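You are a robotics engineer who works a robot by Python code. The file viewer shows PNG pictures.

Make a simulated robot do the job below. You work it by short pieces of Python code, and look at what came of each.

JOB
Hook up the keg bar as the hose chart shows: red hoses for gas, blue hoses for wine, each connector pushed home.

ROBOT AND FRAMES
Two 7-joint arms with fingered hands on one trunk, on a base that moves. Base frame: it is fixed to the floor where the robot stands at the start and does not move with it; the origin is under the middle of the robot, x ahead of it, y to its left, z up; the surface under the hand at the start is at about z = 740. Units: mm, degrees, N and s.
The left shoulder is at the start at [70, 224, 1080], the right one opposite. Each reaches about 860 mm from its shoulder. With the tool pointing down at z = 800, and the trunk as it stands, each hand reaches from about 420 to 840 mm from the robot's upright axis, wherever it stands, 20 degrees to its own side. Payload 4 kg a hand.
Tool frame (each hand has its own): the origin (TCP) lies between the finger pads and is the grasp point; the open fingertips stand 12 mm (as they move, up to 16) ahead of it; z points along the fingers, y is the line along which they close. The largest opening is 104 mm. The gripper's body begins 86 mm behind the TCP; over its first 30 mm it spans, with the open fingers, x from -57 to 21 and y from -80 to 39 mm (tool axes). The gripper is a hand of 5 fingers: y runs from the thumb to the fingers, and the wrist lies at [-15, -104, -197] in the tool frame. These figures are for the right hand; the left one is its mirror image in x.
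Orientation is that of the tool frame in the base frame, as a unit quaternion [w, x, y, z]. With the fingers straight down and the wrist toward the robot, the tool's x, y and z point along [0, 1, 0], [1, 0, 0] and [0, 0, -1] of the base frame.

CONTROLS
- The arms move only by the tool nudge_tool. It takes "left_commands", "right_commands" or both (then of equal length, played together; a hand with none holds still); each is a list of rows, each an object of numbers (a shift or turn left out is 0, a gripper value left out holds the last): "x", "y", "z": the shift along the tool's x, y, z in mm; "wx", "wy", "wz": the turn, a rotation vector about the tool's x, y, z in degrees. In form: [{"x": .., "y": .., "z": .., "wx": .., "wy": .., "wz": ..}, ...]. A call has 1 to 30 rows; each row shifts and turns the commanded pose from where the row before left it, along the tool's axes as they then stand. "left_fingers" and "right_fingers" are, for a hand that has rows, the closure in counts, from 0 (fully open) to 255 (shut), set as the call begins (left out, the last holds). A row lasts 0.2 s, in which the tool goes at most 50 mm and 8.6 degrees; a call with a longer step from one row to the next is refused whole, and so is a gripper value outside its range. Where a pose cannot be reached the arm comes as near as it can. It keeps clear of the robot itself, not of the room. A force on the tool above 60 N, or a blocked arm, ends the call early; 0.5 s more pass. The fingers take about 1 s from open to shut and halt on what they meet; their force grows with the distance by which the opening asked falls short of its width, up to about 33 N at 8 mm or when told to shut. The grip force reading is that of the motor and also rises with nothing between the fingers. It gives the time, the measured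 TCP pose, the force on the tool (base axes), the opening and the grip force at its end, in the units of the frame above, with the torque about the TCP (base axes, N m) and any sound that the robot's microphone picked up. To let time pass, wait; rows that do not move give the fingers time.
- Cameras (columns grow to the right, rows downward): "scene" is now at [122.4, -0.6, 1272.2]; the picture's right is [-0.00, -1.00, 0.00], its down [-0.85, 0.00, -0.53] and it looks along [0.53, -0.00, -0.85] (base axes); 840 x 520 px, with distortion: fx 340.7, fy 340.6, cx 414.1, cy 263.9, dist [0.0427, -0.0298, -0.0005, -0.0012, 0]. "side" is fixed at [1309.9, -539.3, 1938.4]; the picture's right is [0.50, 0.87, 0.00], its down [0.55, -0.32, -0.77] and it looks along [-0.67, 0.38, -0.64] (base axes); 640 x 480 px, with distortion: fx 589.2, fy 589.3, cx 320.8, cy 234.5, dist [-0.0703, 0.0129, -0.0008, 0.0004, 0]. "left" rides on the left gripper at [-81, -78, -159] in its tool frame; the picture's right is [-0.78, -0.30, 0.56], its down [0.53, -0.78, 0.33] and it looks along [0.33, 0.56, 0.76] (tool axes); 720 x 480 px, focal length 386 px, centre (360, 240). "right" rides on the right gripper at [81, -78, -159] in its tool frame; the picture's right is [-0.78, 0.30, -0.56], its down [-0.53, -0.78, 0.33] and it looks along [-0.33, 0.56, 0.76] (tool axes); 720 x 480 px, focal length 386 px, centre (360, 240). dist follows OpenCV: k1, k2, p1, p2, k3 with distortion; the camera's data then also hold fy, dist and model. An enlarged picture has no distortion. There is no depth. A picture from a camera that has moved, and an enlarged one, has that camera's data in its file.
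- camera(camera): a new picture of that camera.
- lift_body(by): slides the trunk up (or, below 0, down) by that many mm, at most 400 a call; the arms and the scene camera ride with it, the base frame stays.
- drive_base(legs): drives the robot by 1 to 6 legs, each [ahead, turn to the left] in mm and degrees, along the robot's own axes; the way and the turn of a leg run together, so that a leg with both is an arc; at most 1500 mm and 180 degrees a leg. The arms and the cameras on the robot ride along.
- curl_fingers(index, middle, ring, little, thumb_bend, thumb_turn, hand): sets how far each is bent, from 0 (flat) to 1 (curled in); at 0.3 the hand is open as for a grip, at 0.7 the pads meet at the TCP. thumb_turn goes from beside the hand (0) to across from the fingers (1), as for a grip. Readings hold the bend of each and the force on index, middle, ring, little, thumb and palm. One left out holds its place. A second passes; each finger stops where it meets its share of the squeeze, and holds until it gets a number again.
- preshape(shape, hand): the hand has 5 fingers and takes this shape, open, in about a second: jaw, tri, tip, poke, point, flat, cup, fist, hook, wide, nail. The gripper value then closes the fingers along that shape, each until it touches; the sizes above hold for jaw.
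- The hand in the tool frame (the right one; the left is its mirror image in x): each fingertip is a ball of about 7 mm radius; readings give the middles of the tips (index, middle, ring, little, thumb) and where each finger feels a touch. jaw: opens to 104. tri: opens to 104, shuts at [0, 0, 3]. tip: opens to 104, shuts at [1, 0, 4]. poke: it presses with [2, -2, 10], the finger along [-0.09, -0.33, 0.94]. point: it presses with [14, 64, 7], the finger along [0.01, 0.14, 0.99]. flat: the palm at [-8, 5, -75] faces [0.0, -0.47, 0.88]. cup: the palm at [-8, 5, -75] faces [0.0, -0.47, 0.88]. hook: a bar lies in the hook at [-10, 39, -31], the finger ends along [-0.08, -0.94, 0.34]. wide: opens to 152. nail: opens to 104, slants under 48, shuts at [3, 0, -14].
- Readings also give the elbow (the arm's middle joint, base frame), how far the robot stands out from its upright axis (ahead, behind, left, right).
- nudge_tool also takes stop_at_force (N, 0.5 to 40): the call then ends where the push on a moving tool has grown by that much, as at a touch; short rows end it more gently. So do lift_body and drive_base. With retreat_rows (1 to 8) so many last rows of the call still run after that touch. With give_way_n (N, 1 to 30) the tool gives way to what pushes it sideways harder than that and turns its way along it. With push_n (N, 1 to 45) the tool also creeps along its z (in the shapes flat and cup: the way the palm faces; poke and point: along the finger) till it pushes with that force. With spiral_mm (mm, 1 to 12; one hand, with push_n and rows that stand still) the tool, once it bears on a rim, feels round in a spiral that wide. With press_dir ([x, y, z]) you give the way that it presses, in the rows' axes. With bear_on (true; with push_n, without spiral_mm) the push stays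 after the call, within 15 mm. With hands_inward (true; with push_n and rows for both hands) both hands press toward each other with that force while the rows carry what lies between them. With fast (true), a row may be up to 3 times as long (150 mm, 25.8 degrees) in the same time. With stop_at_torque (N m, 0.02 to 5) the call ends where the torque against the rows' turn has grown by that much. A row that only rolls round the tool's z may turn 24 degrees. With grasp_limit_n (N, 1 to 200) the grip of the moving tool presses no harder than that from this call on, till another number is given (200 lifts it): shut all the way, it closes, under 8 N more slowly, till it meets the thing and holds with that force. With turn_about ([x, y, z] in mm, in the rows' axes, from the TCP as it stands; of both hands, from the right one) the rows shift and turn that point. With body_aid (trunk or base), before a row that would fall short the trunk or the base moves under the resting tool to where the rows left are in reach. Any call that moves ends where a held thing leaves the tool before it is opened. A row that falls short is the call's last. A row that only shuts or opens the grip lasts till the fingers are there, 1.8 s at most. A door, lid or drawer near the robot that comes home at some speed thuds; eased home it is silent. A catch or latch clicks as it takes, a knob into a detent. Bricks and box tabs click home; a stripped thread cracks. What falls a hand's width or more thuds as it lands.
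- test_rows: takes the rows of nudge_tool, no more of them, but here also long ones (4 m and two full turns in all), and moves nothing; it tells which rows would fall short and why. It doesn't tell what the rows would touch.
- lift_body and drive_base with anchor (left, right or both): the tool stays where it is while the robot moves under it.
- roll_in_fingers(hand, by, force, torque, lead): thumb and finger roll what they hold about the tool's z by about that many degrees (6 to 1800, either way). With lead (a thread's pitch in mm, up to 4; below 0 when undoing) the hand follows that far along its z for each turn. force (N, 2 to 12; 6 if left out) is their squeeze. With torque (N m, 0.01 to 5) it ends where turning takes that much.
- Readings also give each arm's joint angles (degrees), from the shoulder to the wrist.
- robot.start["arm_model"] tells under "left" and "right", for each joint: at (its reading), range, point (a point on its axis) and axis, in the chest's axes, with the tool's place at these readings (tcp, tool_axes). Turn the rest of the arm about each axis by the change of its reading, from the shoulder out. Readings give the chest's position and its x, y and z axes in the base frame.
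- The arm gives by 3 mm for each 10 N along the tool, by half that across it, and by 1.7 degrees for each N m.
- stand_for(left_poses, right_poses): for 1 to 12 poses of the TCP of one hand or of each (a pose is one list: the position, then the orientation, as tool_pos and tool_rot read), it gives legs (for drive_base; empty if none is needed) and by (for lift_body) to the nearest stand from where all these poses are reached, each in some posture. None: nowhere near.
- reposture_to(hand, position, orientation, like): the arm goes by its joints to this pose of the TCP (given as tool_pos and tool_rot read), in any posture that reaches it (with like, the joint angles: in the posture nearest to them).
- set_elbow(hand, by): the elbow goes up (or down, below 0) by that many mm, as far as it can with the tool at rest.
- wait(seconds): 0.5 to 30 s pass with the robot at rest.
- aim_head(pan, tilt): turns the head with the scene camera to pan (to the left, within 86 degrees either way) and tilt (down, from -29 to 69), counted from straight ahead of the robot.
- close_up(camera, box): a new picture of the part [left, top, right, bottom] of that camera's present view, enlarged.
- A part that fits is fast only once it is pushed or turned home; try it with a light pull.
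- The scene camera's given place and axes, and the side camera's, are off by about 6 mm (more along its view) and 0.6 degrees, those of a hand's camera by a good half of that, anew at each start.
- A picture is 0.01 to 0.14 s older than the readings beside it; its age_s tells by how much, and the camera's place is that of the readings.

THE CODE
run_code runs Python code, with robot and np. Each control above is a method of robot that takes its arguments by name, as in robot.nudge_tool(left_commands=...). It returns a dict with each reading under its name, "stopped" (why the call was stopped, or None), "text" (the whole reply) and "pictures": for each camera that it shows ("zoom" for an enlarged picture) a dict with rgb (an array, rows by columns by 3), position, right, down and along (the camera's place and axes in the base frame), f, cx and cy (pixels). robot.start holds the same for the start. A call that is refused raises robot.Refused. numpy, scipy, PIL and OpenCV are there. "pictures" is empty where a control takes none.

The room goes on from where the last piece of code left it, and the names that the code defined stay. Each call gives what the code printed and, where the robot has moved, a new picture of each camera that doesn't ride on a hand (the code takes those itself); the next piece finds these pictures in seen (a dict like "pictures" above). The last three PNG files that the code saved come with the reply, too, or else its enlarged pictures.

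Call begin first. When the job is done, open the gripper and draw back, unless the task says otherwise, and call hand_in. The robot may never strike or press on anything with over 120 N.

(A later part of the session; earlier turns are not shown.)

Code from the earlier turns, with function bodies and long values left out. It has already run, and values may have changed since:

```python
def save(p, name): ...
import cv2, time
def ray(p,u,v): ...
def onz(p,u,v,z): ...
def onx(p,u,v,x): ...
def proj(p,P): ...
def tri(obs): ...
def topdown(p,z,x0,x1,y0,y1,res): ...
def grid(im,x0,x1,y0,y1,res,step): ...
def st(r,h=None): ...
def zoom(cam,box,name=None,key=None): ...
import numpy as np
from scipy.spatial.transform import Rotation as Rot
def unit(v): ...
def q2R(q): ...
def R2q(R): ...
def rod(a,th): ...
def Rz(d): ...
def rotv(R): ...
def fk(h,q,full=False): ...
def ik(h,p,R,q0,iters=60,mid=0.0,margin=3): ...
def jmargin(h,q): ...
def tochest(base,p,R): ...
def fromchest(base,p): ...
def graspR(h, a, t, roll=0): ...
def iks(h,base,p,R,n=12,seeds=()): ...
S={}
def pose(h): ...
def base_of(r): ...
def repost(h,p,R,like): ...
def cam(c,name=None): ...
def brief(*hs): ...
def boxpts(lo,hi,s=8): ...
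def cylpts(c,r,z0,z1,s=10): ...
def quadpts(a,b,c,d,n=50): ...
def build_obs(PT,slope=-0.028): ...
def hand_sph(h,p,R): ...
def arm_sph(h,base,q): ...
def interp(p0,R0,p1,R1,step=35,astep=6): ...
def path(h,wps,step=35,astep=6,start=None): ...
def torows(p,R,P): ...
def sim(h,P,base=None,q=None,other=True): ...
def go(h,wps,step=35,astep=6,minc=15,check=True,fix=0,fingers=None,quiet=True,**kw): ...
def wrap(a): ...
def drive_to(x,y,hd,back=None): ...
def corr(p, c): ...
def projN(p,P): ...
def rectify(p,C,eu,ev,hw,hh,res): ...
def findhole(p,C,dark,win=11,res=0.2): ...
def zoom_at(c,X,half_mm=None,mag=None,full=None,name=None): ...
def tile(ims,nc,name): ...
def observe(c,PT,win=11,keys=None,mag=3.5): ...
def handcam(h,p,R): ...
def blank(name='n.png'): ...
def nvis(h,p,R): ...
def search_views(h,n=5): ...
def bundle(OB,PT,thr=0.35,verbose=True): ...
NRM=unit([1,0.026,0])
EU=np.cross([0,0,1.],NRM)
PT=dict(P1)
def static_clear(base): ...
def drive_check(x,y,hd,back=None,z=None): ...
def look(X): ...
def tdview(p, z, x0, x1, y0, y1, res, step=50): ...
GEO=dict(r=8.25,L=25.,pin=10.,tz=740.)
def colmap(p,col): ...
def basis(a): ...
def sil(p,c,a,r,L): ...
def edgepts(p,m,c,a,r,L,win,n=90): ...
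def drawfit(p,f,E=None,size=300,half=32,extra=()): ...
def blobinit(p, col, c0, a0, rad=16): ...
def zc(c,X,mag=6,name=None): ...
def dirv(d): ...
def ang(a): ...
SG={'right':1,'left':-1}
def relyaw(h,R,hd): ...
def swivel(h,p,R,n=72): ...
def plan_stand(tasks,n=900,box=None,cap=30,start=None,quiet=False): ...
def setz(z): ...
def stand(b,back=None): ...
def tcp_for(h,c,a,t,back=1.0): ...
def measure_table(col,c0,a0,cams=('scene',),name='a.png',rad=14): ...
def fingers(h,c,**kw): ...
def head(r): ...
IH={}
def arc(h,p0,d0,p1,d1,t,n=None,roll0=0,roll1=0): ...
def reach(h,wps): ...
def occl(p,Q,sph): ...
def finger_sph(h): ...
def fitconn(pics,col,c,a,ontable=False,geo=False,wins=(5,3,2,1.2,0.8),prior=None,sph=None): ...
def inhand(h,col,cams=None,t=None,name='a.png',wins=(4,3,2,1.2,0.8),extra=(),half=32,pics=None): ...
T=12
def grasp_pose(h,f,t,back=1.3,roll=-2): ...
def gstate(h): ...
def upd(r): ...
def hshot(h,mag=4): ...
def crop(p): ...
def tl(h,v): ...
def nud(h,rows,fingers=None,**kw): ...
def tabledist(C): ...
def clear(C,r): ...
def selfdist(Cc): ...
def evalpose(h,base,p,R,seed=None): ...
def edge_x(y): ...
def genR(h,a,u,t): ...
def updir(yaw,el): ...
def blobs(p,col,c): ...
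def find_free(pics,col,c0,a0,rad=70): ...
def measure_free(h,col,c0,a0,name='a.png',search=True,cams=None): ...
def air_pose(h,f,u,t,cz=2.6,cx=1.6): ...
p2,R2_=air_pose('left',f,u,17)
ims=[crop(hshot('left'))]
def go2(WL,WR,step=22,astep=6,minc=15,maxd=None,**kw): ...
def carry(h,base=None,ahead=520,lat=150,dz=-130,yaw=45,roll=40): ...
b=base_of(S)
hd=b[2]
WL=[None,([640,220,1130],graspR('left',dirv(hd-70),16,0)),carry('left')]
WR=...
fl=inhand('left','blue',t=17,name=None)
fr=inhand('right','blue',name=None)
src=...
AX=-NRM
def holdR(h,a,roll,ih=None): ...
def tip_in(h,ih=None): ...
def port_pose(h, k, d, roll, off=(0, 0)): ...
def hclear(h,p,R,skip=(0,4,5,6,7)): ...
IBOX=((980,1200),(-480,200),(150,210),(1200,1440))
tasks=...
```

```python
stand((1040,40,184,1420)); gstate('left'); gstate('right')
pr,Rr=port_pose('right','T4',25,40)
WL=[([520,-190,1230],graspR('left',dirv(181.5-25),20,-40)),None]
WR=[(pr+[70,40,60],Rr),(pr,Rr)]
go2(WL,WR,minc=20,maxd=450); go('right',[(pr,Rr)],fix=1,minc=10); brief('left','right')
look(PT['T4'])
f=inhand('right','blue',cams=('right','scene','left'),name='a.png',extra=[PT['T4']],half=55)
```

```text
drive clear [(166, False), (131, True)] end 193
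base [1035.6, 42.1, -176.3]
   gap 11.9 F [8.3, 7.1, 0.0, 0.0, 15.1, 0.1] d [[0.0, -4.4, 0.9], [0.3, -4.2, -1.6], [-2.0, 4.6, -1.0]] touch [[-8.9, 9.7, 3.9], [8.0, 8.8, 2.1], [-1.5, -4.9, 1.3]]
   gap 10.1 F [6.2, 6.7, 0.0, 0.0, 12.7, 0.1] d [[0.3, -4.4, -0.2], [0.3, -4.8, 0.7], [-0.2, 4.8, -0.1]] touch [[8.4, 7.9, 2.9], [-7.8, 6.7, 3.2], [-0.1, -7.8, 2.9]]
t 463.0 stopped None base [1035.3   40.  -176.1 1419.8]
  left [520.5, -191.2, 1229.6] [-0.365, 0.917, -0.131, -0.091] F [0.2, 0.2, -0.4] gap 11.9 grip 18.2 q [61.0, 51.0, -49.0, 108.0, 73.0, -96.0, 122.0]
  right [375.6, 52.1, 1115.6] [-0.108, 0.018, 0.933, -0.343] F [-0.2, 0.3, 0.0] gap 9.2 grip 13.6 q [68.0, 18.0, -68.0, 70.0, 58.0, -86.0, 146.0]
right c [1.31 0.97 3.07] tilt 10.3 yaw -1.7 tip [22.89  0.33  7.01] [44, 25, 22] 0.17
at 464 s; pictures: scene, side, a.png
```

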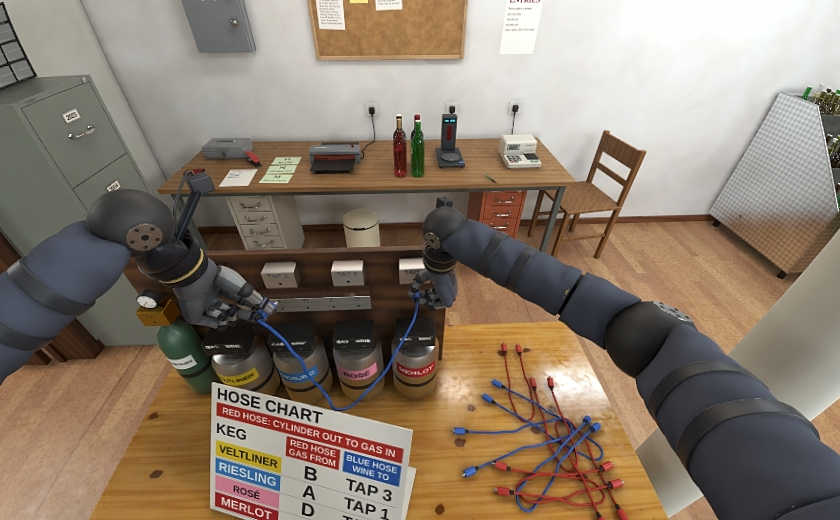

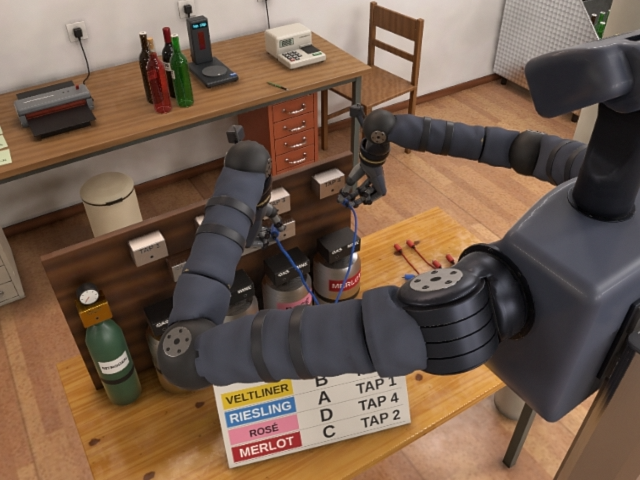

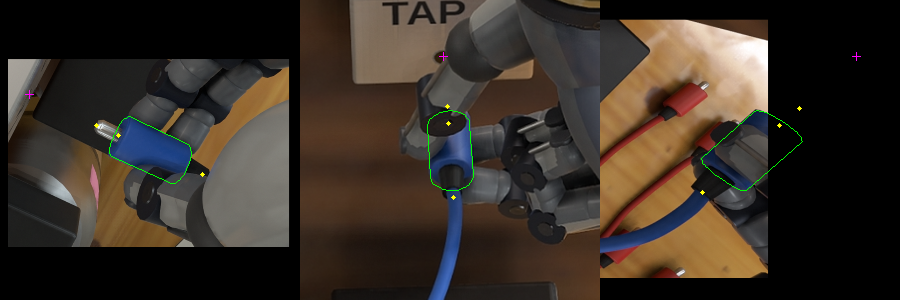

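```python
f=inhand('right','blue',cams=('right','side'),name=None)
pr,Rr=port_pose('right','T4',4,40); go('right',[(pr,Rr)],step=8,fix=2,check=False); brief('right')
def alignview(h,k,cams,name='a.png',half=22,size=420):
    p,R=pose(h); ci,ai=IH[h]; tip=p+R@tip_in(h); ims=[]; out=[]
    for c in cams:
        q=zc(c,(tip+PT[k])/2,mag=6 if c!=h else 4); X=(tip+PT[k])/2; kk=q['f']/((X-q['position'])@q['along']); u=projN(q,X); s=size/(2*half*kk)
        M=np.float32([[s,0,size/2-s*u[0]],[0,s,size/2-s*u[1]]]); im=cv2.warpAffine(np.asarray(q['rgb']).astype(np.uint8),M,(size,size),flags=cv2.INTER_CUBIC)
        Tm=lambda v:tuple(int(x) for x in np.round((projN(q,v)-u)*s+size/2))
        cv2.circle(im,Tm(tip),2,(255,255,0),-1); cv2.circle(im,Tm(tip-R@ai*2.7),1,(0,255,255),-1); cv2.drawMarker(im,Tm(PT[k]),(255,0,255),0,8,1)
        V,_=sil(q,p+R@ci,R@ai,GEO['r'],GEO['L']); cv2.polylines(im,[np.round((V-u)*s+size/2).astype(np.int32)],True,(0,255,0),1)
        ims.append(im); out.append((q,u,s,size))
    d=tip-PT[k]; print('tip rel port: out %.1f right %.1f up %.1f'%(d@NRM,d@EU,d[2]))
    if name: tile(ims,len(ims),name)
    return out
av=alignview('right','T4',('right','side','scene'))
```

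```text
right c [2.07 0.07 1.53] tilt 9.9 yaw -1.7 tip [23.69 -0.58  5.28] [45, 11] 0.1
t 466.4 stopped None base [1035.3   40.  -176.1 1419.8]
  right [356.3, 50.8, 1117.1] [-0.07, 0.031, 0.937, -0.34] F [-0.1, -0.6, -0.4] gap 9.1 grip 14.0 q [70.0, 12.0, -67.0, 56.0, 61.0, -88.0, 139.0]
tip rel port: out 6.5 right -0.4 up 0.4
at 466 s; pictures: scene, side, a.png
```

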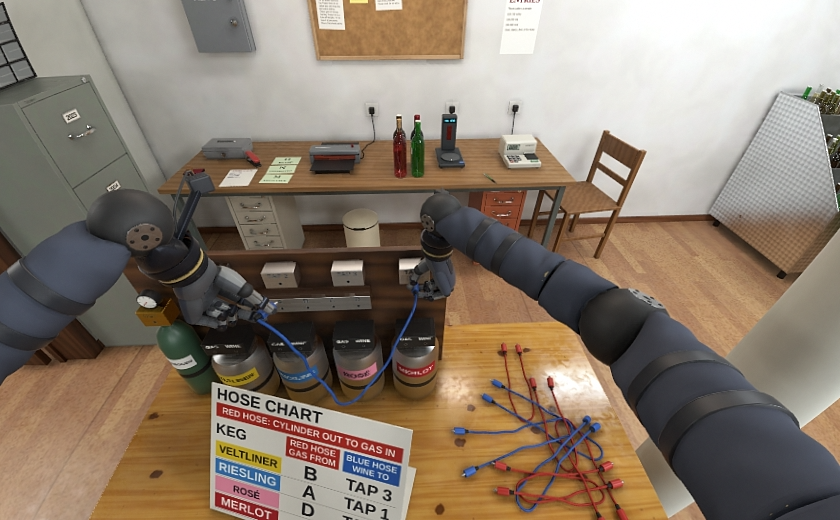

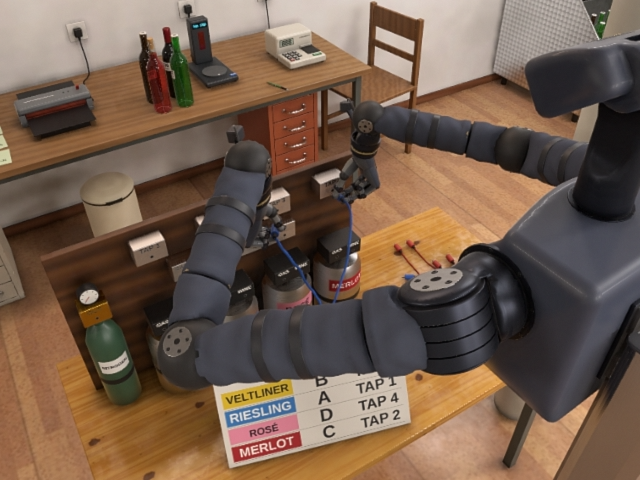

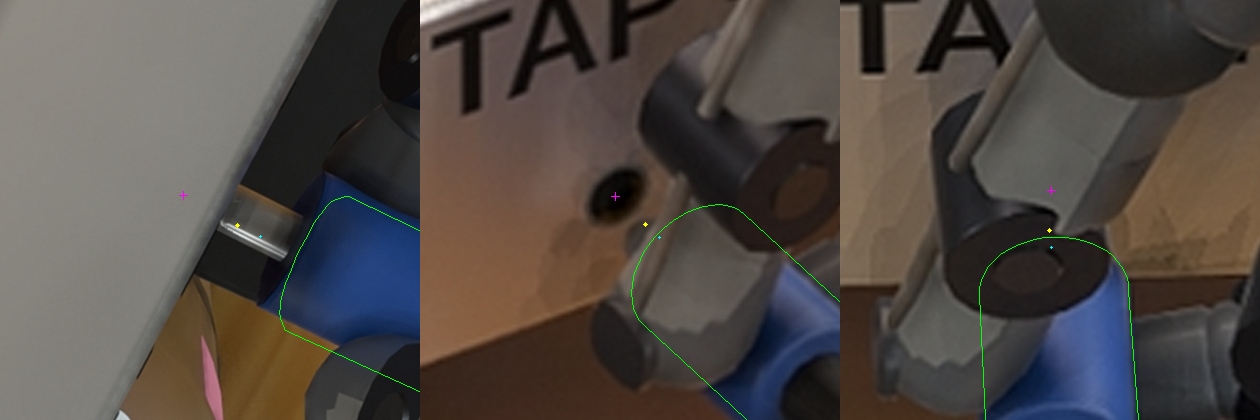

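```python
def camM(p):
    M=np.array([p['right'],p['down'],p['along']]).T; U,_,V=np.linalg.svd(M); return U@V
print('stale',pose('right')[0])
for k in range(4):
    q=cam('right'); r0=robot.camera(camera='right'); 
    p,R=pose('right'); print('cam in tool',R.T@(q['position']-p), r0.get('right_tool_pos'), r0.get('t'))
    upd(robot.wait(seconds=0.5)); print('  ',S['right_tool_pos'],S['right_tool_rot'],S['right_joint angles'])
print(R.T@camM(q))
q=cam('left'); p,R=pose('left'); print(R.T@(q['position']-p)); print(R.T@camM(q))
```

```text
stale [ 356.3   50.8 1117.1]
cam in tool [  82.46  -77.37 -159.52] None None
   [356.3, 50.9, 1117.1] [-0.07, 0.032, 0.938, -0.339] [70.5, 12.6, -67.1, 56.4, 61.3, -87.5, 139.0]
cam in tool [  82.51  -77.02 -159.59] None None
   [356.3, 50.9, 1117.0] [-0.07, 0.032, 0.938, -0.339] [70.5, 12.6, -67.1, 56.4, 61.3, -87.5, 139.0]
cam in tool [  82.52  -77.08 -159.66] None None
   [356.3, 50.8, 1117.0] [-0.07, 0.032, 0.938, -0.339] [70.5, 12.6, -67.1, 56.4, 61.3, -87.5, 139.0]
cam in tool [  82.53  -77.   -159.73] None None
   [356.3, 50.8, 1117.0] [-0.07, 0.032, 0.938, -0.339] [70.5, 12.6, -67.1, 56.4, 61.3, -87.5, 139.0]
[[-0.78 -0.54 -0.33]
 [ 0.3  -0.78  0.56]
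 [-0.56  0.33  0.76]]
[ -80.3   -77.64 -159.  ]
[[-0.78  0.53  0.33]
 [-0.3  -0.78  0.56]
 [ 0.56  0.33  0.76]]
at 468 s; pictures: scene, side
```

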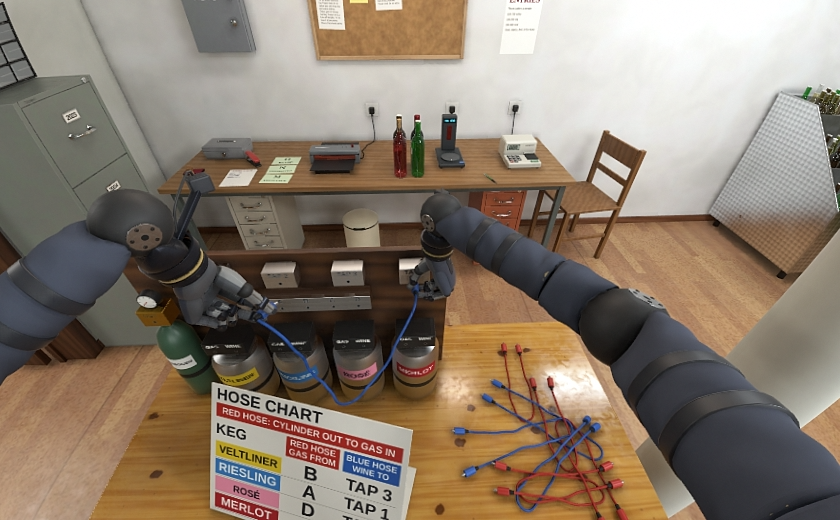

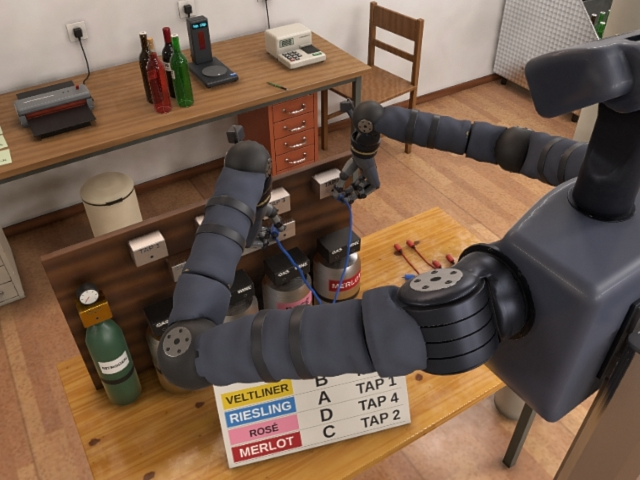

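```python
src=r'''
MS={'left':[],'right':[]}
def camM(p):
    M=np.array([p['right'],p['down'],p['along']]).T; U,_,V=np.linalg.svd(M); return U@V
def mount(h):
    sg=SG[h]; t0=np.array([81.*sg,-78,-159]); 
    t=(t0*6+sum(m[0] for m in MS[h]))/(6+len(MS[h]))
    return t,Rot.from_matrix(np.array([m[1] for m in MS[h]])).mean().as_matrix()
def fused(h,q=None):
    # tool pose from the reading and the hand camera's reading together
    q=q or cam(h); p,R=pose(h); M=camM(q); t=R.T@(np.array(q['position'])-p)
    if np.linalg.norm(t-[81*SG[h],-78,-159])<5 and (not MS[h] or np.linalg.norm(t-MS[h][-1][0])>0.5): MS[h].append((t,R.T@M))
    t,Mc=mount(h); R2=M@Mc.T; Rf=R@Rot.from_rotvec(rotv(R.T@R2)/2).as_matrix(); p2=np.array(q['position'])-Rf@t
    return (p+p2)/2,Rf
def handpic(h,mag=3.5,X=None):
    u=np.array([338,320]) if h=='right' else np.array([372,320]); w,hh=360/mag,240/mag
    q=zoom(h,[u[0]-w,u[1]-hh,u[0]+w,u[1]+hh]); p,R=fused(h,q); t,Mc=mount(h); q=dict(q)
    q['position']=p+R@t; q['right'],q['down'],q['along']=(R@Mc).T
    return corr(q,h),p,R
def inhand(h,col,cams=None,t=None,name='a.png',wins=(4,3,2,1.2,0.8),extra=(),half=32,keep=0.0):
    q,p,R=handpic(h); sg=SG[h]; S[h+'_tool_pos']=p.tolist(); S[h+'_tool_rot']=R2q(R)
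    if h in IH and t is None: c0,a0=IH[h]
    else:
        t=np.radians(t or T); a0=np.array([sg*np.cos(t),0,np.sin(t)]); c0=np.array([sg*1.5,0,3.])
    c,a=p+R@c0,R@a0; cams=cams or ('scene',)
    pics=[q]+[zc(k,c,mag=6 if k in('scene','side') else 4) for k in cams if k!=h]
    ft=np.array(S[h+'_fingertips'],float); mid=np.array([0,(ft[0,1]+ft[1,1])/4+ft[4,1]/2,3.])
    def prior(cc,aa):
        ci,ai=R.T@(cc-p),R.T@aa; d=ci-mid; return np.r_[(d-ai*(d@ai))*0.15,(ci-c0)*keep,(ai-a0)*keep*15]
    f=fitconn(pics,col,c,a,wins=wins,sph=finger_sph(h),prior=prior); ci,ai=R.T@(f['c']-p),R.T@f['a']; IH[h]=(ci,ai)
    print(h,'c',ci,'tilt',round(np.degrees(np.arctan2(ai[2],sg*ai[0])),1),'yaw',round(np.degrees(np.arcsin(ai[1])),1),'tip',tip_in(h),f['n'],f['rms'])
    f['ims']=[drawfit(q,f,extra=extra,half=half) for q in pics]
    if name: tile(f['ims'],len(pics),name)
    f['pics']=pics; return f
def tiprel(h,k,fz=True):
    p,R=fused(h) if fz else pose(h); d=p+R@tip_in(h)-PT[k]; a=R@IH[h][1]
    return np.array([d@NRM,d@EU,d[2]]),np.degrees([a@EU,a[2]])
'''
open('lib8.py','w').write(src); exec(src)
fused('left')
f=inhand('right','blue',cams=('scene','side'),name='a.png',extra=[PT['T4']],half=36); print(tiprel('right','T4'))
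```

```text
right c [3.54 0.68 3.36] tilt 11.0 yaw -0.4 tip [25.09  0.52  7.54] [38, 30, 17] 0.13
(array([ 3.94,  0.16, -1.95]), array([ 0.33, -1.86]))
at 468 s; pictures: a.png
```

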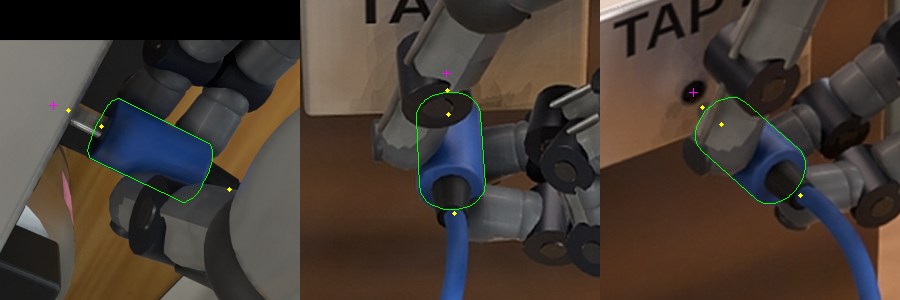

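```python
def shift(h,v,n=1,**kw):
    s=tl(h,np.array(v,float)/n); return nud(h,[dict(x=s[0],y=s[1],z=s[2])]*n,**kw)
shift('right',[0,0,1.7]); print(tiprel('right','T4'))
r=shift('right',AX*15,n=10,stop_at_force=4); print(head(r),S['right_force'],tiprel('right','T4')); gstate('right')
av=alignview('right','T4',('right','side','scene'),half=30,size=360)
```

```text
(array([ 3.51,  0.18, -0.11]), array([ 0.32, -1.88]))
["right joints allow a turn about the tool's z of: [30.0, -190.0]", "stopped in row 8 (right hand): the force on the tool changed by as much as was asked; the commanded pose now lies on the row's line, as far along as the tool got"] [1.5, -0.5, 0.8] (array([-2.96,  0.29, -0.3 ]), array([ 0.59, -1.56]))
   gap 8.9 F [10.3, 8.0, 0.0, 0.1, 18.1, 0.0] d [[0.5, -5.1, 0.4], [-0.6, -4.6, -0.2], [0.0, 4.1, 0.1]] touch [[9.6, 7.1, 3.2], [-10.1, 7.6, 2.4], [0.3, -8.1, 2.6]]
tip rel port: out -3.1 right 0.1 up 0.4
at 471 s; pictures: scene, side, a.png
```

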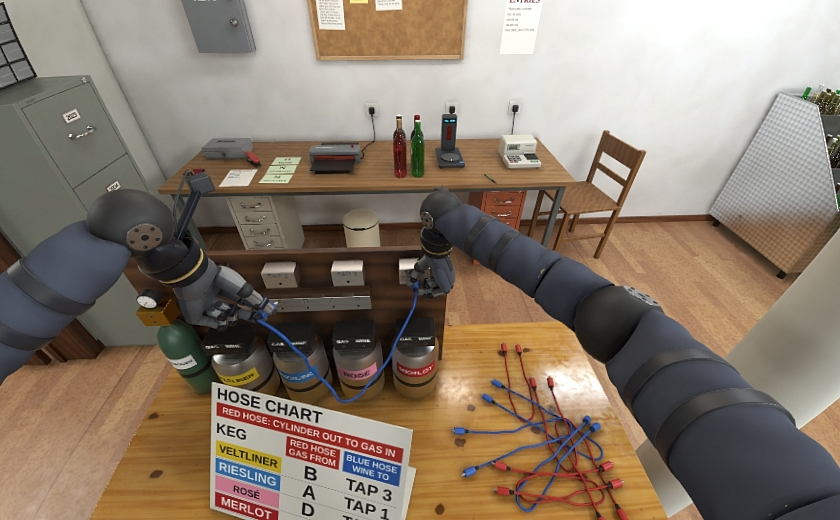

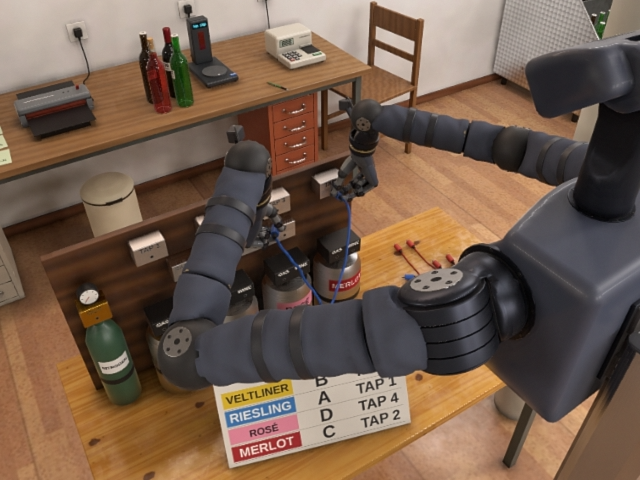

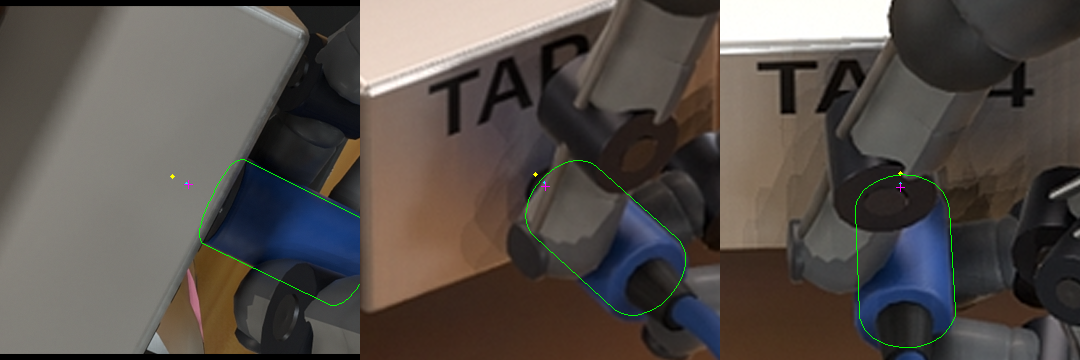

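```python
for F in (8,14,20):
    r=nud('right',[{}]*5,push_n=F,press_dir=tl('right',AX)); print(F,head(r)[1:],S['right_force'],tiprel('right','T4')); gstate('right')
    if 'click' in r['text']: break
print([k for k in r.keys() if not k.startswith(('left','right'))])
av=alignview('right','T4',('right','side','scene'),half=30,size=360)
```

```text
8 [] [6.1, 0.1, -0.5] (array([-4.77,  0.12, -1.03]), array([ 0.63, -1.72]))
   gap 9.5 F [9.5, 9.9, 0.1, 0.0, 18.9, 0.0] d [[0.2, -4.9, -0.3], [0.1, -3.0, -1.4], [-0.3, 3.9, 0.5]] touch [[7.9, 6.9, 2.9], [-8.4, 8.3, 2.4], [-0.9, -8.2, 3.2]]
14 [] [11.8, 1.5, -1.9] (array([-6.89,  0.97, -0.72]), array([ 0.48, -1.88]))
   gap 9.8 F [10.1, 10.2, 0.0, 0.0, 19.2, 0.0] d [[-0.1, -4.8, 0.2], [0.2, -3.0, -0.9], [-0.7, 5.6, 0.2]] touch [[7.6, 7.0, 3.4], [-8.3, 8.3, 2.9], [-1.3, -6.5, 2.9]]
20 ['heard: snap'] [17.2, 0.9, -1.7] (array([-11.01,   0.25,  -0.99]), array([ 0.45, -1.93]))
   gap 9.2 F [11.1, 9.4, 0.1, 0.1, 18.3, 0.0] d [[0.8, -4.4, -0.5], [0.7, -2.8, -1.4], [-0.1, 5.5, 0.6]] touch [[8.5, 7.4, 2.7], [-7.8, 8.5, 2.4], [-0.7, -6.6, 3.3]]
['stopped', 'text', 't', 'trunk travel left (down, up)', 'robot x, y, heading', 'stands out', 'chest position', 'chest axes', 'head pan, tilt', 'heard', 'pictures']
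tip rel port: out -10.9 right 0.7 up -1.2
at 475 s; pictures: scene, side, a.png
```

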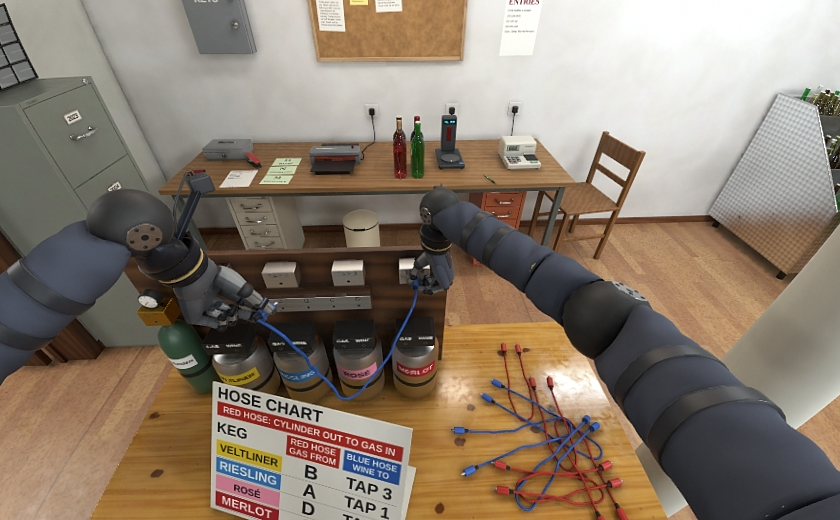

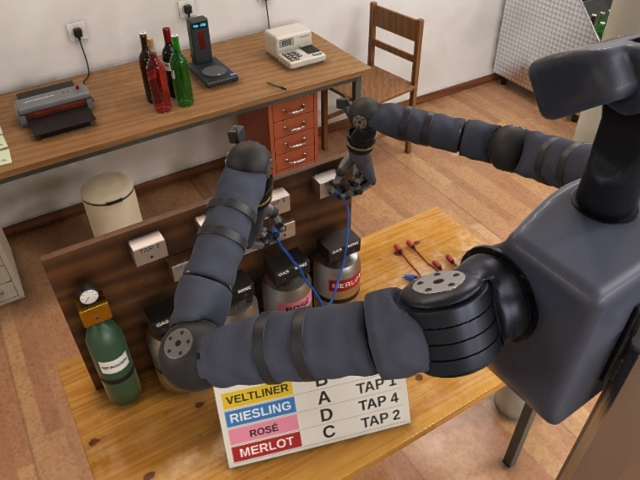

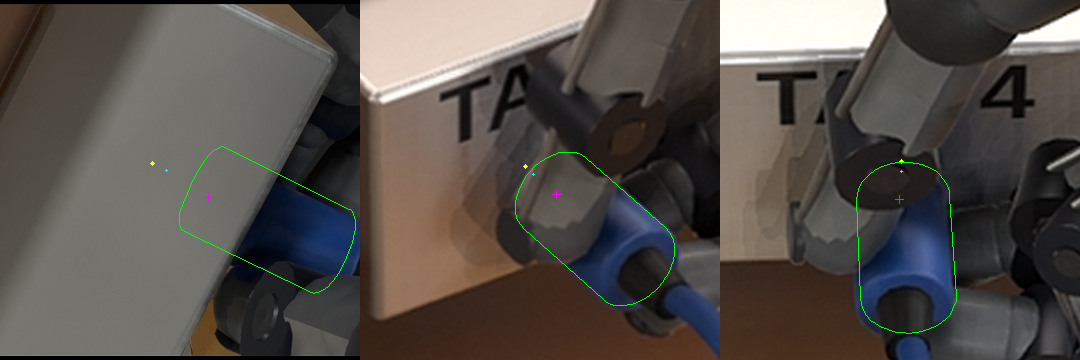

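```python
r=shift('right',NRM*9,n=9,stop_at_force=19.5); print(head(r)[1:],S['right_force'],tiprel('right','T4'))
r=nud('right',[{}]*4,push_n=3,press_dir=tl('right',NRM)); print(head(r)[1:],S['right_force'],tiprel('right','T4'))
r=nud('right',[{}]*3,push_n=1,press_dir=tl('right',AX)); print(head(r)[1:],S['right_force'],tiprel('right','T4'))
r=nud('right',[{}]*4,188); print(head(r)[1:],S['right_force']); gstate('right')
p,R=pose('right'); dn=unit(R[:,2]-AX*(R[:,2]@AX))
r=go('right',[(p-dn*25+NRM*3,R),(p-dn*60+NRM*30,R)],check=False,step=8,stop_at_force=6); print(head(r)[1:])
go('right',[([520,230,1250],graspR('right',dirv(215),15,40))])
s=zc('scene',PT['T4']+NRM*15,mag=6); d=zc('side',PT['T4']+NRM*15,mag=6)
f=fitconn([s,d],'blue',PT['T4']+NRM*13.3,AX); dd=f['c']-PT['T4']; print('seated centre out',dd@NRM,dd@EU,dd[2],f['a'],f['n'])
tile([drawfit(s,f,size=400),drawfit(d,f,size=400)],2,'a.png')
```

```text
[] [2.5, -0.4, -2.1] (array([-9.21, -0.15, -0.86]), array([ 0.55, -1.51]))
[] [-3.0, -0.9, 0.5] (array([-8.58, -1.11, -0.81]), array([ 0.57, -1.41]))
[] [-1.5, -1.7, 0.1] (array([-8.3 , -1.6 ,  0.55]), array([ 0.44, -1.41]))
[] [-0.4, 0.1, 0.0]
   gap 28.4 F [0.1, 0.0, 0.1, 0.0, 0.0, 0.0] d [None, None, None] touch [None, None, None]
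[]
seated centre out 13.888195533113334 -1.0804675649797102 1.2308572488916525 [-1.    0.04 -0.02] [77, 77]
at 486 s; pictures: scene, side, a.png
```

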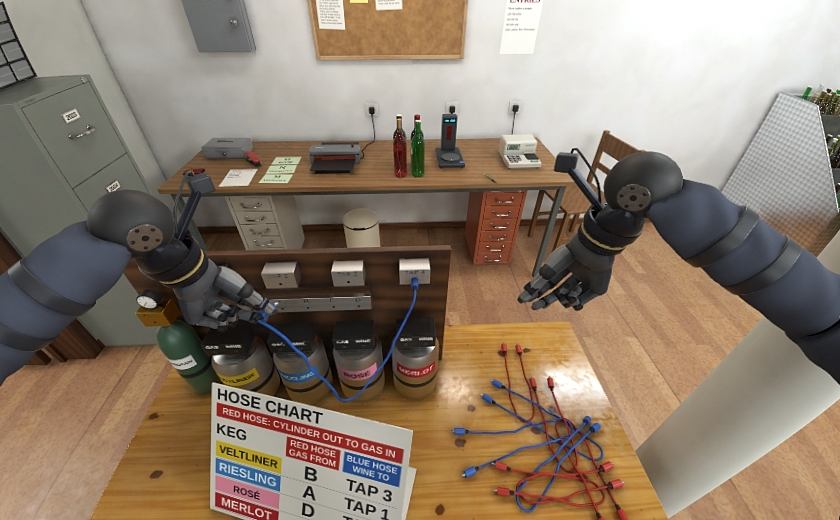

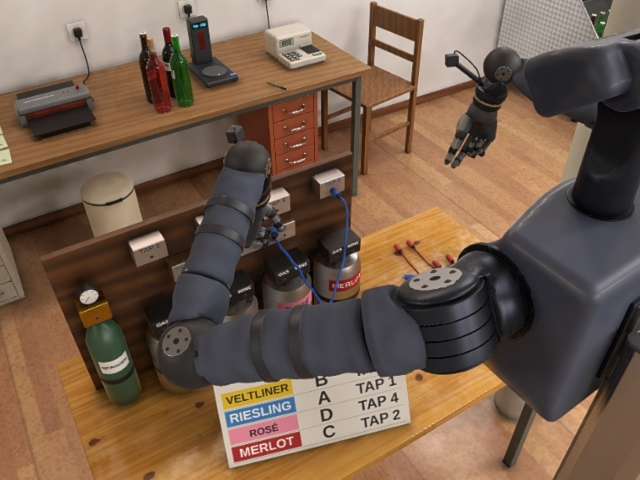

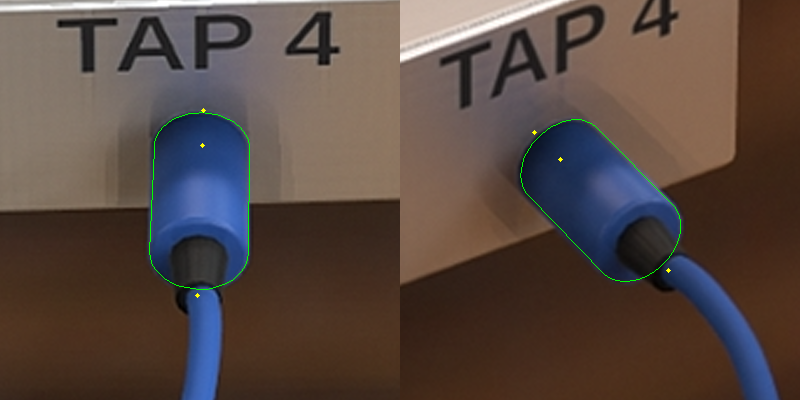

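```python
src=r'''
def shift(h,v,n=1,**kw):
    s=tl(h,np.array(v,float)/n); return nud(h,[dict(x=s[0],y=s[1],z=s[2])]*n,**kw)
def head(r):
    L=r['text'].split('\n'); return [l[:110] for l in L if not l.startswith(('left','right','t:','trunk','robot x','stands','chest','head pan'))]
def approach(h,k,col,roll,via=(),d=20,cams=('scene',),minc=10,name='a.png'):
    p,R=port_pose(h,k,d,roll)
    go(h,list(via)+[(p,R)],step=18,minc=minc); look(PT[k]); brief(h)
    f=inhand(h,col,cams=cams,extra=[PT[k]],half=42,keep=0.15,name=name); print(tiprel(h,k)); return f
def align(h,k,roll,d=3.5):
    p,R=port_pose(h,k,d,roll); pf,Rf=fused(h); S[h+'_tool_pos']=pf.tolist(); S[h+'_tool_rot']=R2q(Rf)
    r=go(h,[(p,R)],step=5,astep=3,check=False,stop_at_force=4)
    if r['stopped']: return False
    e,_=tiprel(h,k); print('aligned',e)
    if np.hypot(e[1],e[2])>0.9:
        shift(h,-(EU*e[1]+np.array([0,0,e[2]]))*0.7); print('aligned',tiprel(h,k)[0])
    return True
def feel(h,k):
    r=shift(h,AX*14,n=10,stop_at_force=4); e,a=tiprel(h,k); print('feel',e,a,S[h+'_force'],bool(r['stopped'])); return e
def pushhome(h,k,Fs=(8,14,20,25)):
    for F in Fs:
        r=nud(h,[{}]*5,push_n=F,press_dir=tl(h,AX)); e,a=tiprel(h,k); print(F,head(r),S[h+'_force'],e)
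        if 'snap' in str(r.get('heard')): 
            r=nud(h,[{}]*3,push_n=F,press_dir=tl(h,AX)); print('  ',head(r),S[h+'_force'],tiprel(h,k)[0]); return True
        if (F==8 and e[0]>-2.8) or r['stopped']: break
    return False
def unload(h):
    for _ in range(3):
        F=np.array(S[h+'_force'])@NRM
        if F<2: break
        shift(h,NRM*F*0.4,n=3)
def release(h,k,op=190,away=(25,60)):
    unload(h)
    r=nud(h,[{}]*4,push_n=3,press_dir=tl(h,NRM)); e,_=tiprel(h,k); print('pull',head(r),S[h+'_force'],e)
    if e[0]>-6.3: print('NOT HELD'); return False
    shift(h,AX*1.0)
    r=nud(h,[{}]*4,op)
    p,R=pose(h); dn=unit(R[:,2]-AX*(R[:,2]@AX))
    r=go(h,[(p-dn*away[0]+NRM*4,R),(p-dn*away[1]+NRM*20,R)],check=False,step=8,stop_at_force=6); print('out',head(r)); IH.pop(h,None)
    return not r['stopped']
def seated(k,col,cams=('scene','side'),name='a.png'):
    ps=[zc(c,PT[k]+NRM*15,mag=6) for c in cams]; c0=PT[k]+NRM*13.5
    f=fitconn(ps,col,c0,AX,wins=(3,2,1.2,0.8),prior=lambda cc,aa:np.r_[(cc-c0)@EU*0.5,(cc-c0)[2]*0.5,(aa-AX)*10]); dd=f['c']-PT[k]
    print(k,'seated: out %.1f right %.1f up %.1f'%(dd@NRM,dd@EU,dd[2]),f['n']); ims=[drawfit(p,f,size=260) for p in ps]
    if name: tile(ims,len(ims),name)
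    return ims
'''
open('lib8.py','a').write(src); exec(src)
p,R=port_pose('left','RoW',40,40)
f=approach('left','RoW','blue',40,via=[([480,-110,1100],R),(p+[0,0,30],R)],cams=('scene',))
```

```text
t 491.8 stopped None base [1036.6   40.3 -176.1 1420. ]
  left [432.8, -72.2, 960.5] [-0.324, 0.916, 0.12, -0.202] F [0.4, 0.1, -0.8] gap 10.1 grip 18.3 q [46.0, 20.0, -67.0, 75.0, 36.0, -73.0, 158.0]
left c [-2.15  2.92  1.49] tilt 24.2 yaw -4.1 tip [-22.12   1.34  10.46] [57, 21] 0.13
(array([19.8 , -2.01,  0.67]), array([-0.88,  1.29]))
at 492 s; pictures: scene, side, a.png
```

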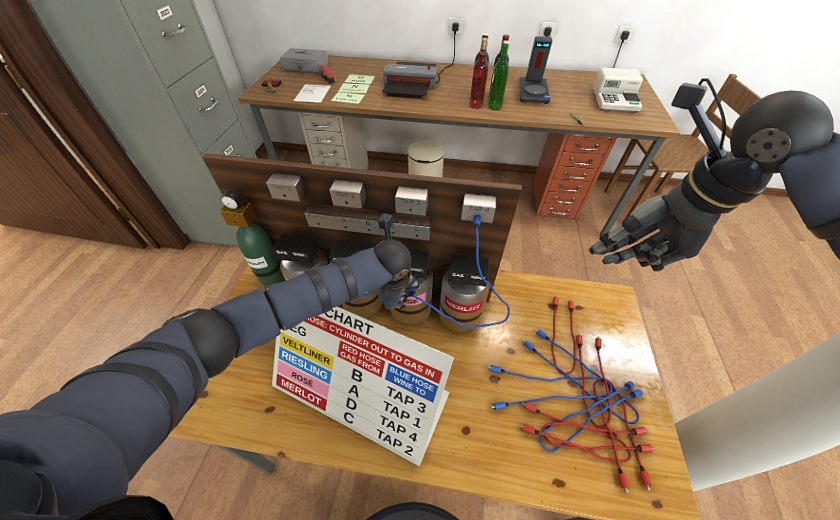

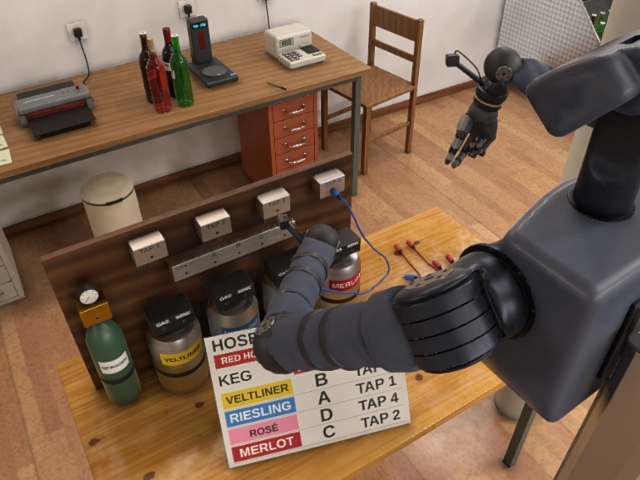

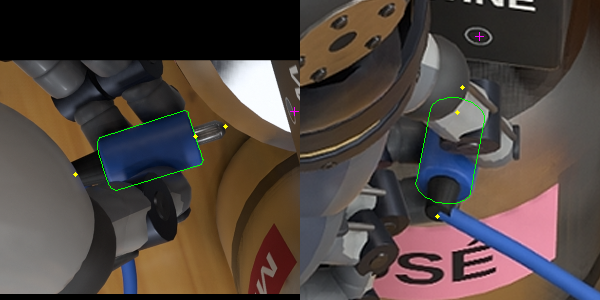

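```python
ok=align('left','RoW',40); av=alignview('left','RoW',('left','scene'),half=26,size=360,name='b.png')
if ok:
    e=feel('left','RoW')
    if e[0]<-1.8: print(pushhome('left','RoW'))
gstate('left')
av=alignview('left','RoW',('left','scene'),half=26,size=360)
```

```text
aligned [2.76 1.14 1.1 ]
aligned [ 2.32 -0.4  -0.66]
tip rel port: out 1.3 right -0.2 up -0.5
feel [-1.56 -1.89 -0.5 ] [-0.45  0.26] [0.7, -1.9, 2.3] True
   gap 10.7 F [10.0, 7.6, 0.2, 0.0, 16.2, 0.1] d [[1.4, -4.0, 1.9], [0.2, -3.1, -1.0], [-1.1, 4.3, -0.4]] touch [[-7.4, 9.0, 4.3], [8.8, 9.4, 1.8], [0.9, -5.1, 2.3]]
tip rel port: out -2.4 right -1.8 up -0.9
at 495 s; pictures: scene, side, b.png, a.png
```

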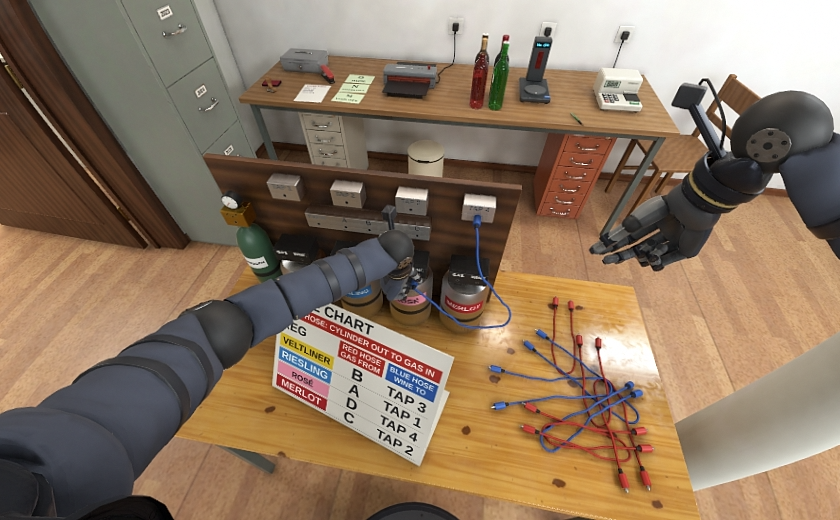

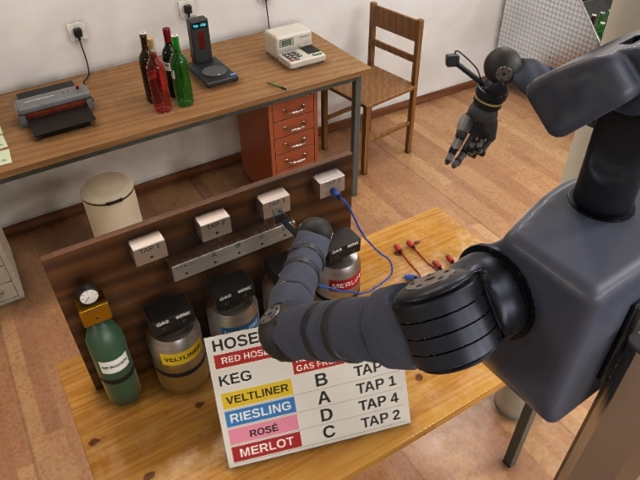

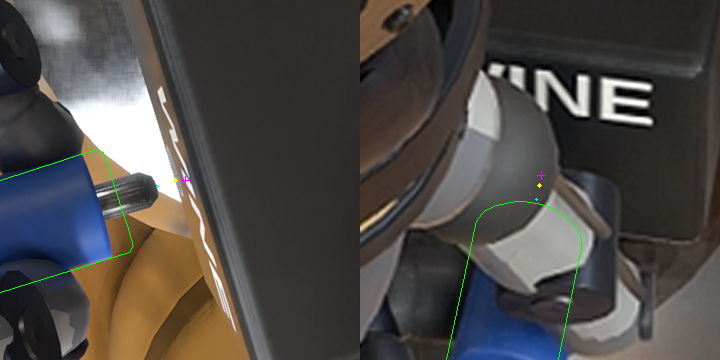

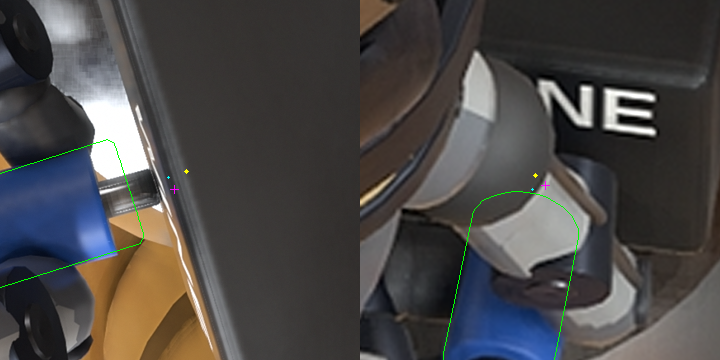

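```python
for h in MS: print(h,np.array([m[0] for m in MS[h]]).round(1).tolist())
old=IH['left']; f=inhand('left','blue',cams=('scene',),extra=[PT['RoW']],half=30,keep=0.05); print(tiprel('left','RoW'))
```

```text
left [[-80.3, -77.6, -159.0], [-81.4, -77.0, -160.1], [-81.2, -77.4, -159.6], [-80.3, -75.8, -160.3], [-79.1, -76.9, -160.2], [-79.6, -77.9, -160.9]]
right [[82.5, -77.0, -159.7], [81.9, -77.4, -159.4], [81.0, -79.0, -159.6], [80.7, -76.6, -158.3], [82.7, -79.4, -161.3], [79.5, -78.2, -159.1], [81.4, -79.2, -158.9], [80.9, -79.3, -160.3], [80.4, -79.4, -159.2], [80.4, -79.8, -159.6]]
left c [0.2  3.4  1.11] tilt 25.7 yaw -6.1 tip [-19.46   1.07  10.59] [46, 19] 0.17
(array([ 1.19, -0.84, -0.95]), array([2.07, 0.34]))
at 495 s; pictures: a.png
```

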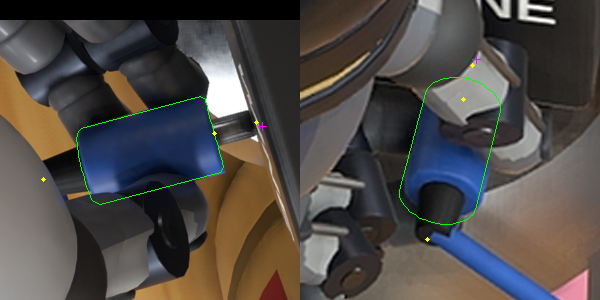

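```python
shift('left',NRM*1.5+[0,0,1.0]); print(S['left_force'],tiprel('left','RoW'))
r=nud('left',[{}]*5,push_n=6,press_dir=tl('left',AX)); print(head(r),S['left_force'],S['left_torque'],tiprel('left','RoW')); gstate('left')
f=inhand('left','blue',cams=('scene',),extra=[PT['RoW']],half=30,keep=0.05); print(tiprel('left','RoW'))
```

```text
[0.4, -2.8, 0.8] (array([ 1.27, -1.06, -0.36]), array([2.12, 0.36]))
[] [4.9, -1.8, 0.7] [0.01, 0.03, 0.05] (array([-0.9 , -0.31,  0.67]), array([2.13, 0.28]))
   gap 10.7 F [10.3, 7.4, 0.1, 0.0, 16.0, 0.1] d [[0.2, -4.0, 1.6], [0.6, -3.8, -1.2], [0.1, 4.7, 0.7]] touch [[-8.6, 9.0, 4.0], [9.2, 8.7, 1.6], [1.3, -5.2, 2.5]]
left c [-0.16  3.58  1.37] tilt 13.1 yaw -11.5 tip [-21.12  -0.8    6.24] [34, 22] 0.14
(array([-1.24, -1.85,  5.42]), array([-1.53, 13.29]))
at 497 s; pictures: scene, side, a.png
```

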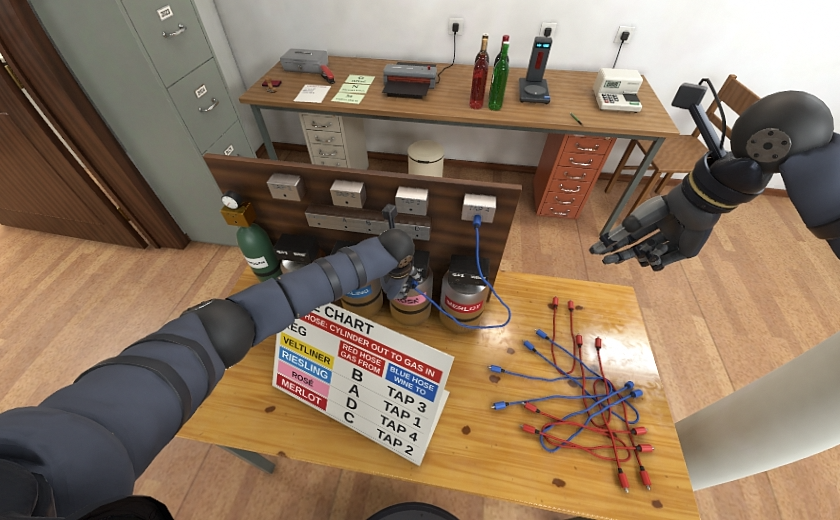

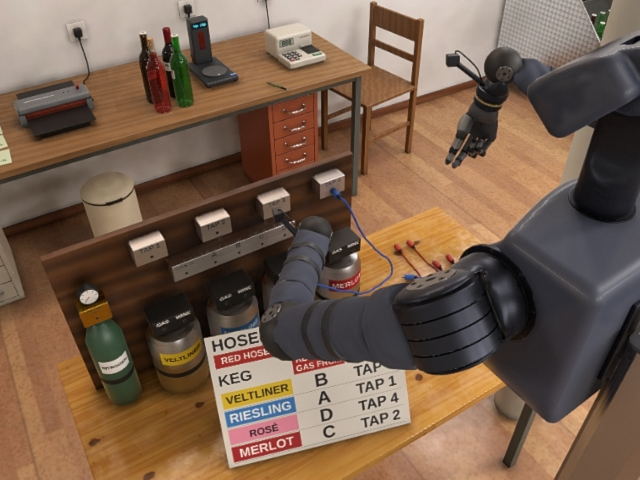

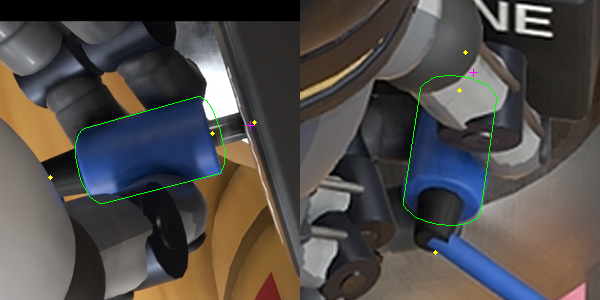

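```python
t_=np.radians(25.7); IH['left']=(np.array([0.2,3.4,1.1]),unit([-np.cos(t_),-0.1,np.sin(t_)]))
ims=[]
for F in (10,15,20):
    r=nud('left',[{}]*5,push_n=F,press_dir=tl('left',AX)); e,a=tiprel('left','RoW'); print(F,head(r),S['left_force'],e); gstate('left'); ims.append(crop(hshot('left')))
    if 'snap' in str(r.get('heard')) or e[0]>-2: break
tile(ims,len(ims),'a.png')
```

```text
10 [] [8.5, -2.6, 2.7] [-3.88 -0.47 -0.71]
   gap 10.8 F [10.5, 8.1, 0.0, 0.0, 16.2, 0.1] d [[1.3, -3.5, 1.6], [-0.3, -3.9, -0.3], [-0.9, 5.0, 0.7]] touch [[-7.5, 9.5, 4.0], [8.3, 8.6, 2.5], [1.2, -4.9, 2.7]]
15 [] [12.4, -2.6, 2.5] [-6.72 -0.36 -0.35]
   gap 11.1 F [14.7, 8.1, 0.0, 0.0, 16.8, 0.0] d [[-0.7, -3.5, 2.2], [0.5, -3.7, -2.7], [-1.0, 5.4, -0.1]] touch [[-9.5, 9.5, 4.6], [9.1, 8.8, 0.1], [1.1, -4.5, 1.9]]
20 ['heard: snap'] [19.6, -3.3, 4.0] [-7.32 -1.22 -0.78]
   gap 10.6 F [32.1, 8.0, 0.0, 0.0, 16.9, 0.0] d [[-1.8, -1.9, 4.8], [-0.2, -4.0, -2.0], [-0.1, 3.7, -2.1]] touch [[-8.9, 11.2, 8.3], [7.9, 8.8, 1.5], [1.2, -6.2, 1.8]]
at 501 s; pictures: scene, side, a.png
```

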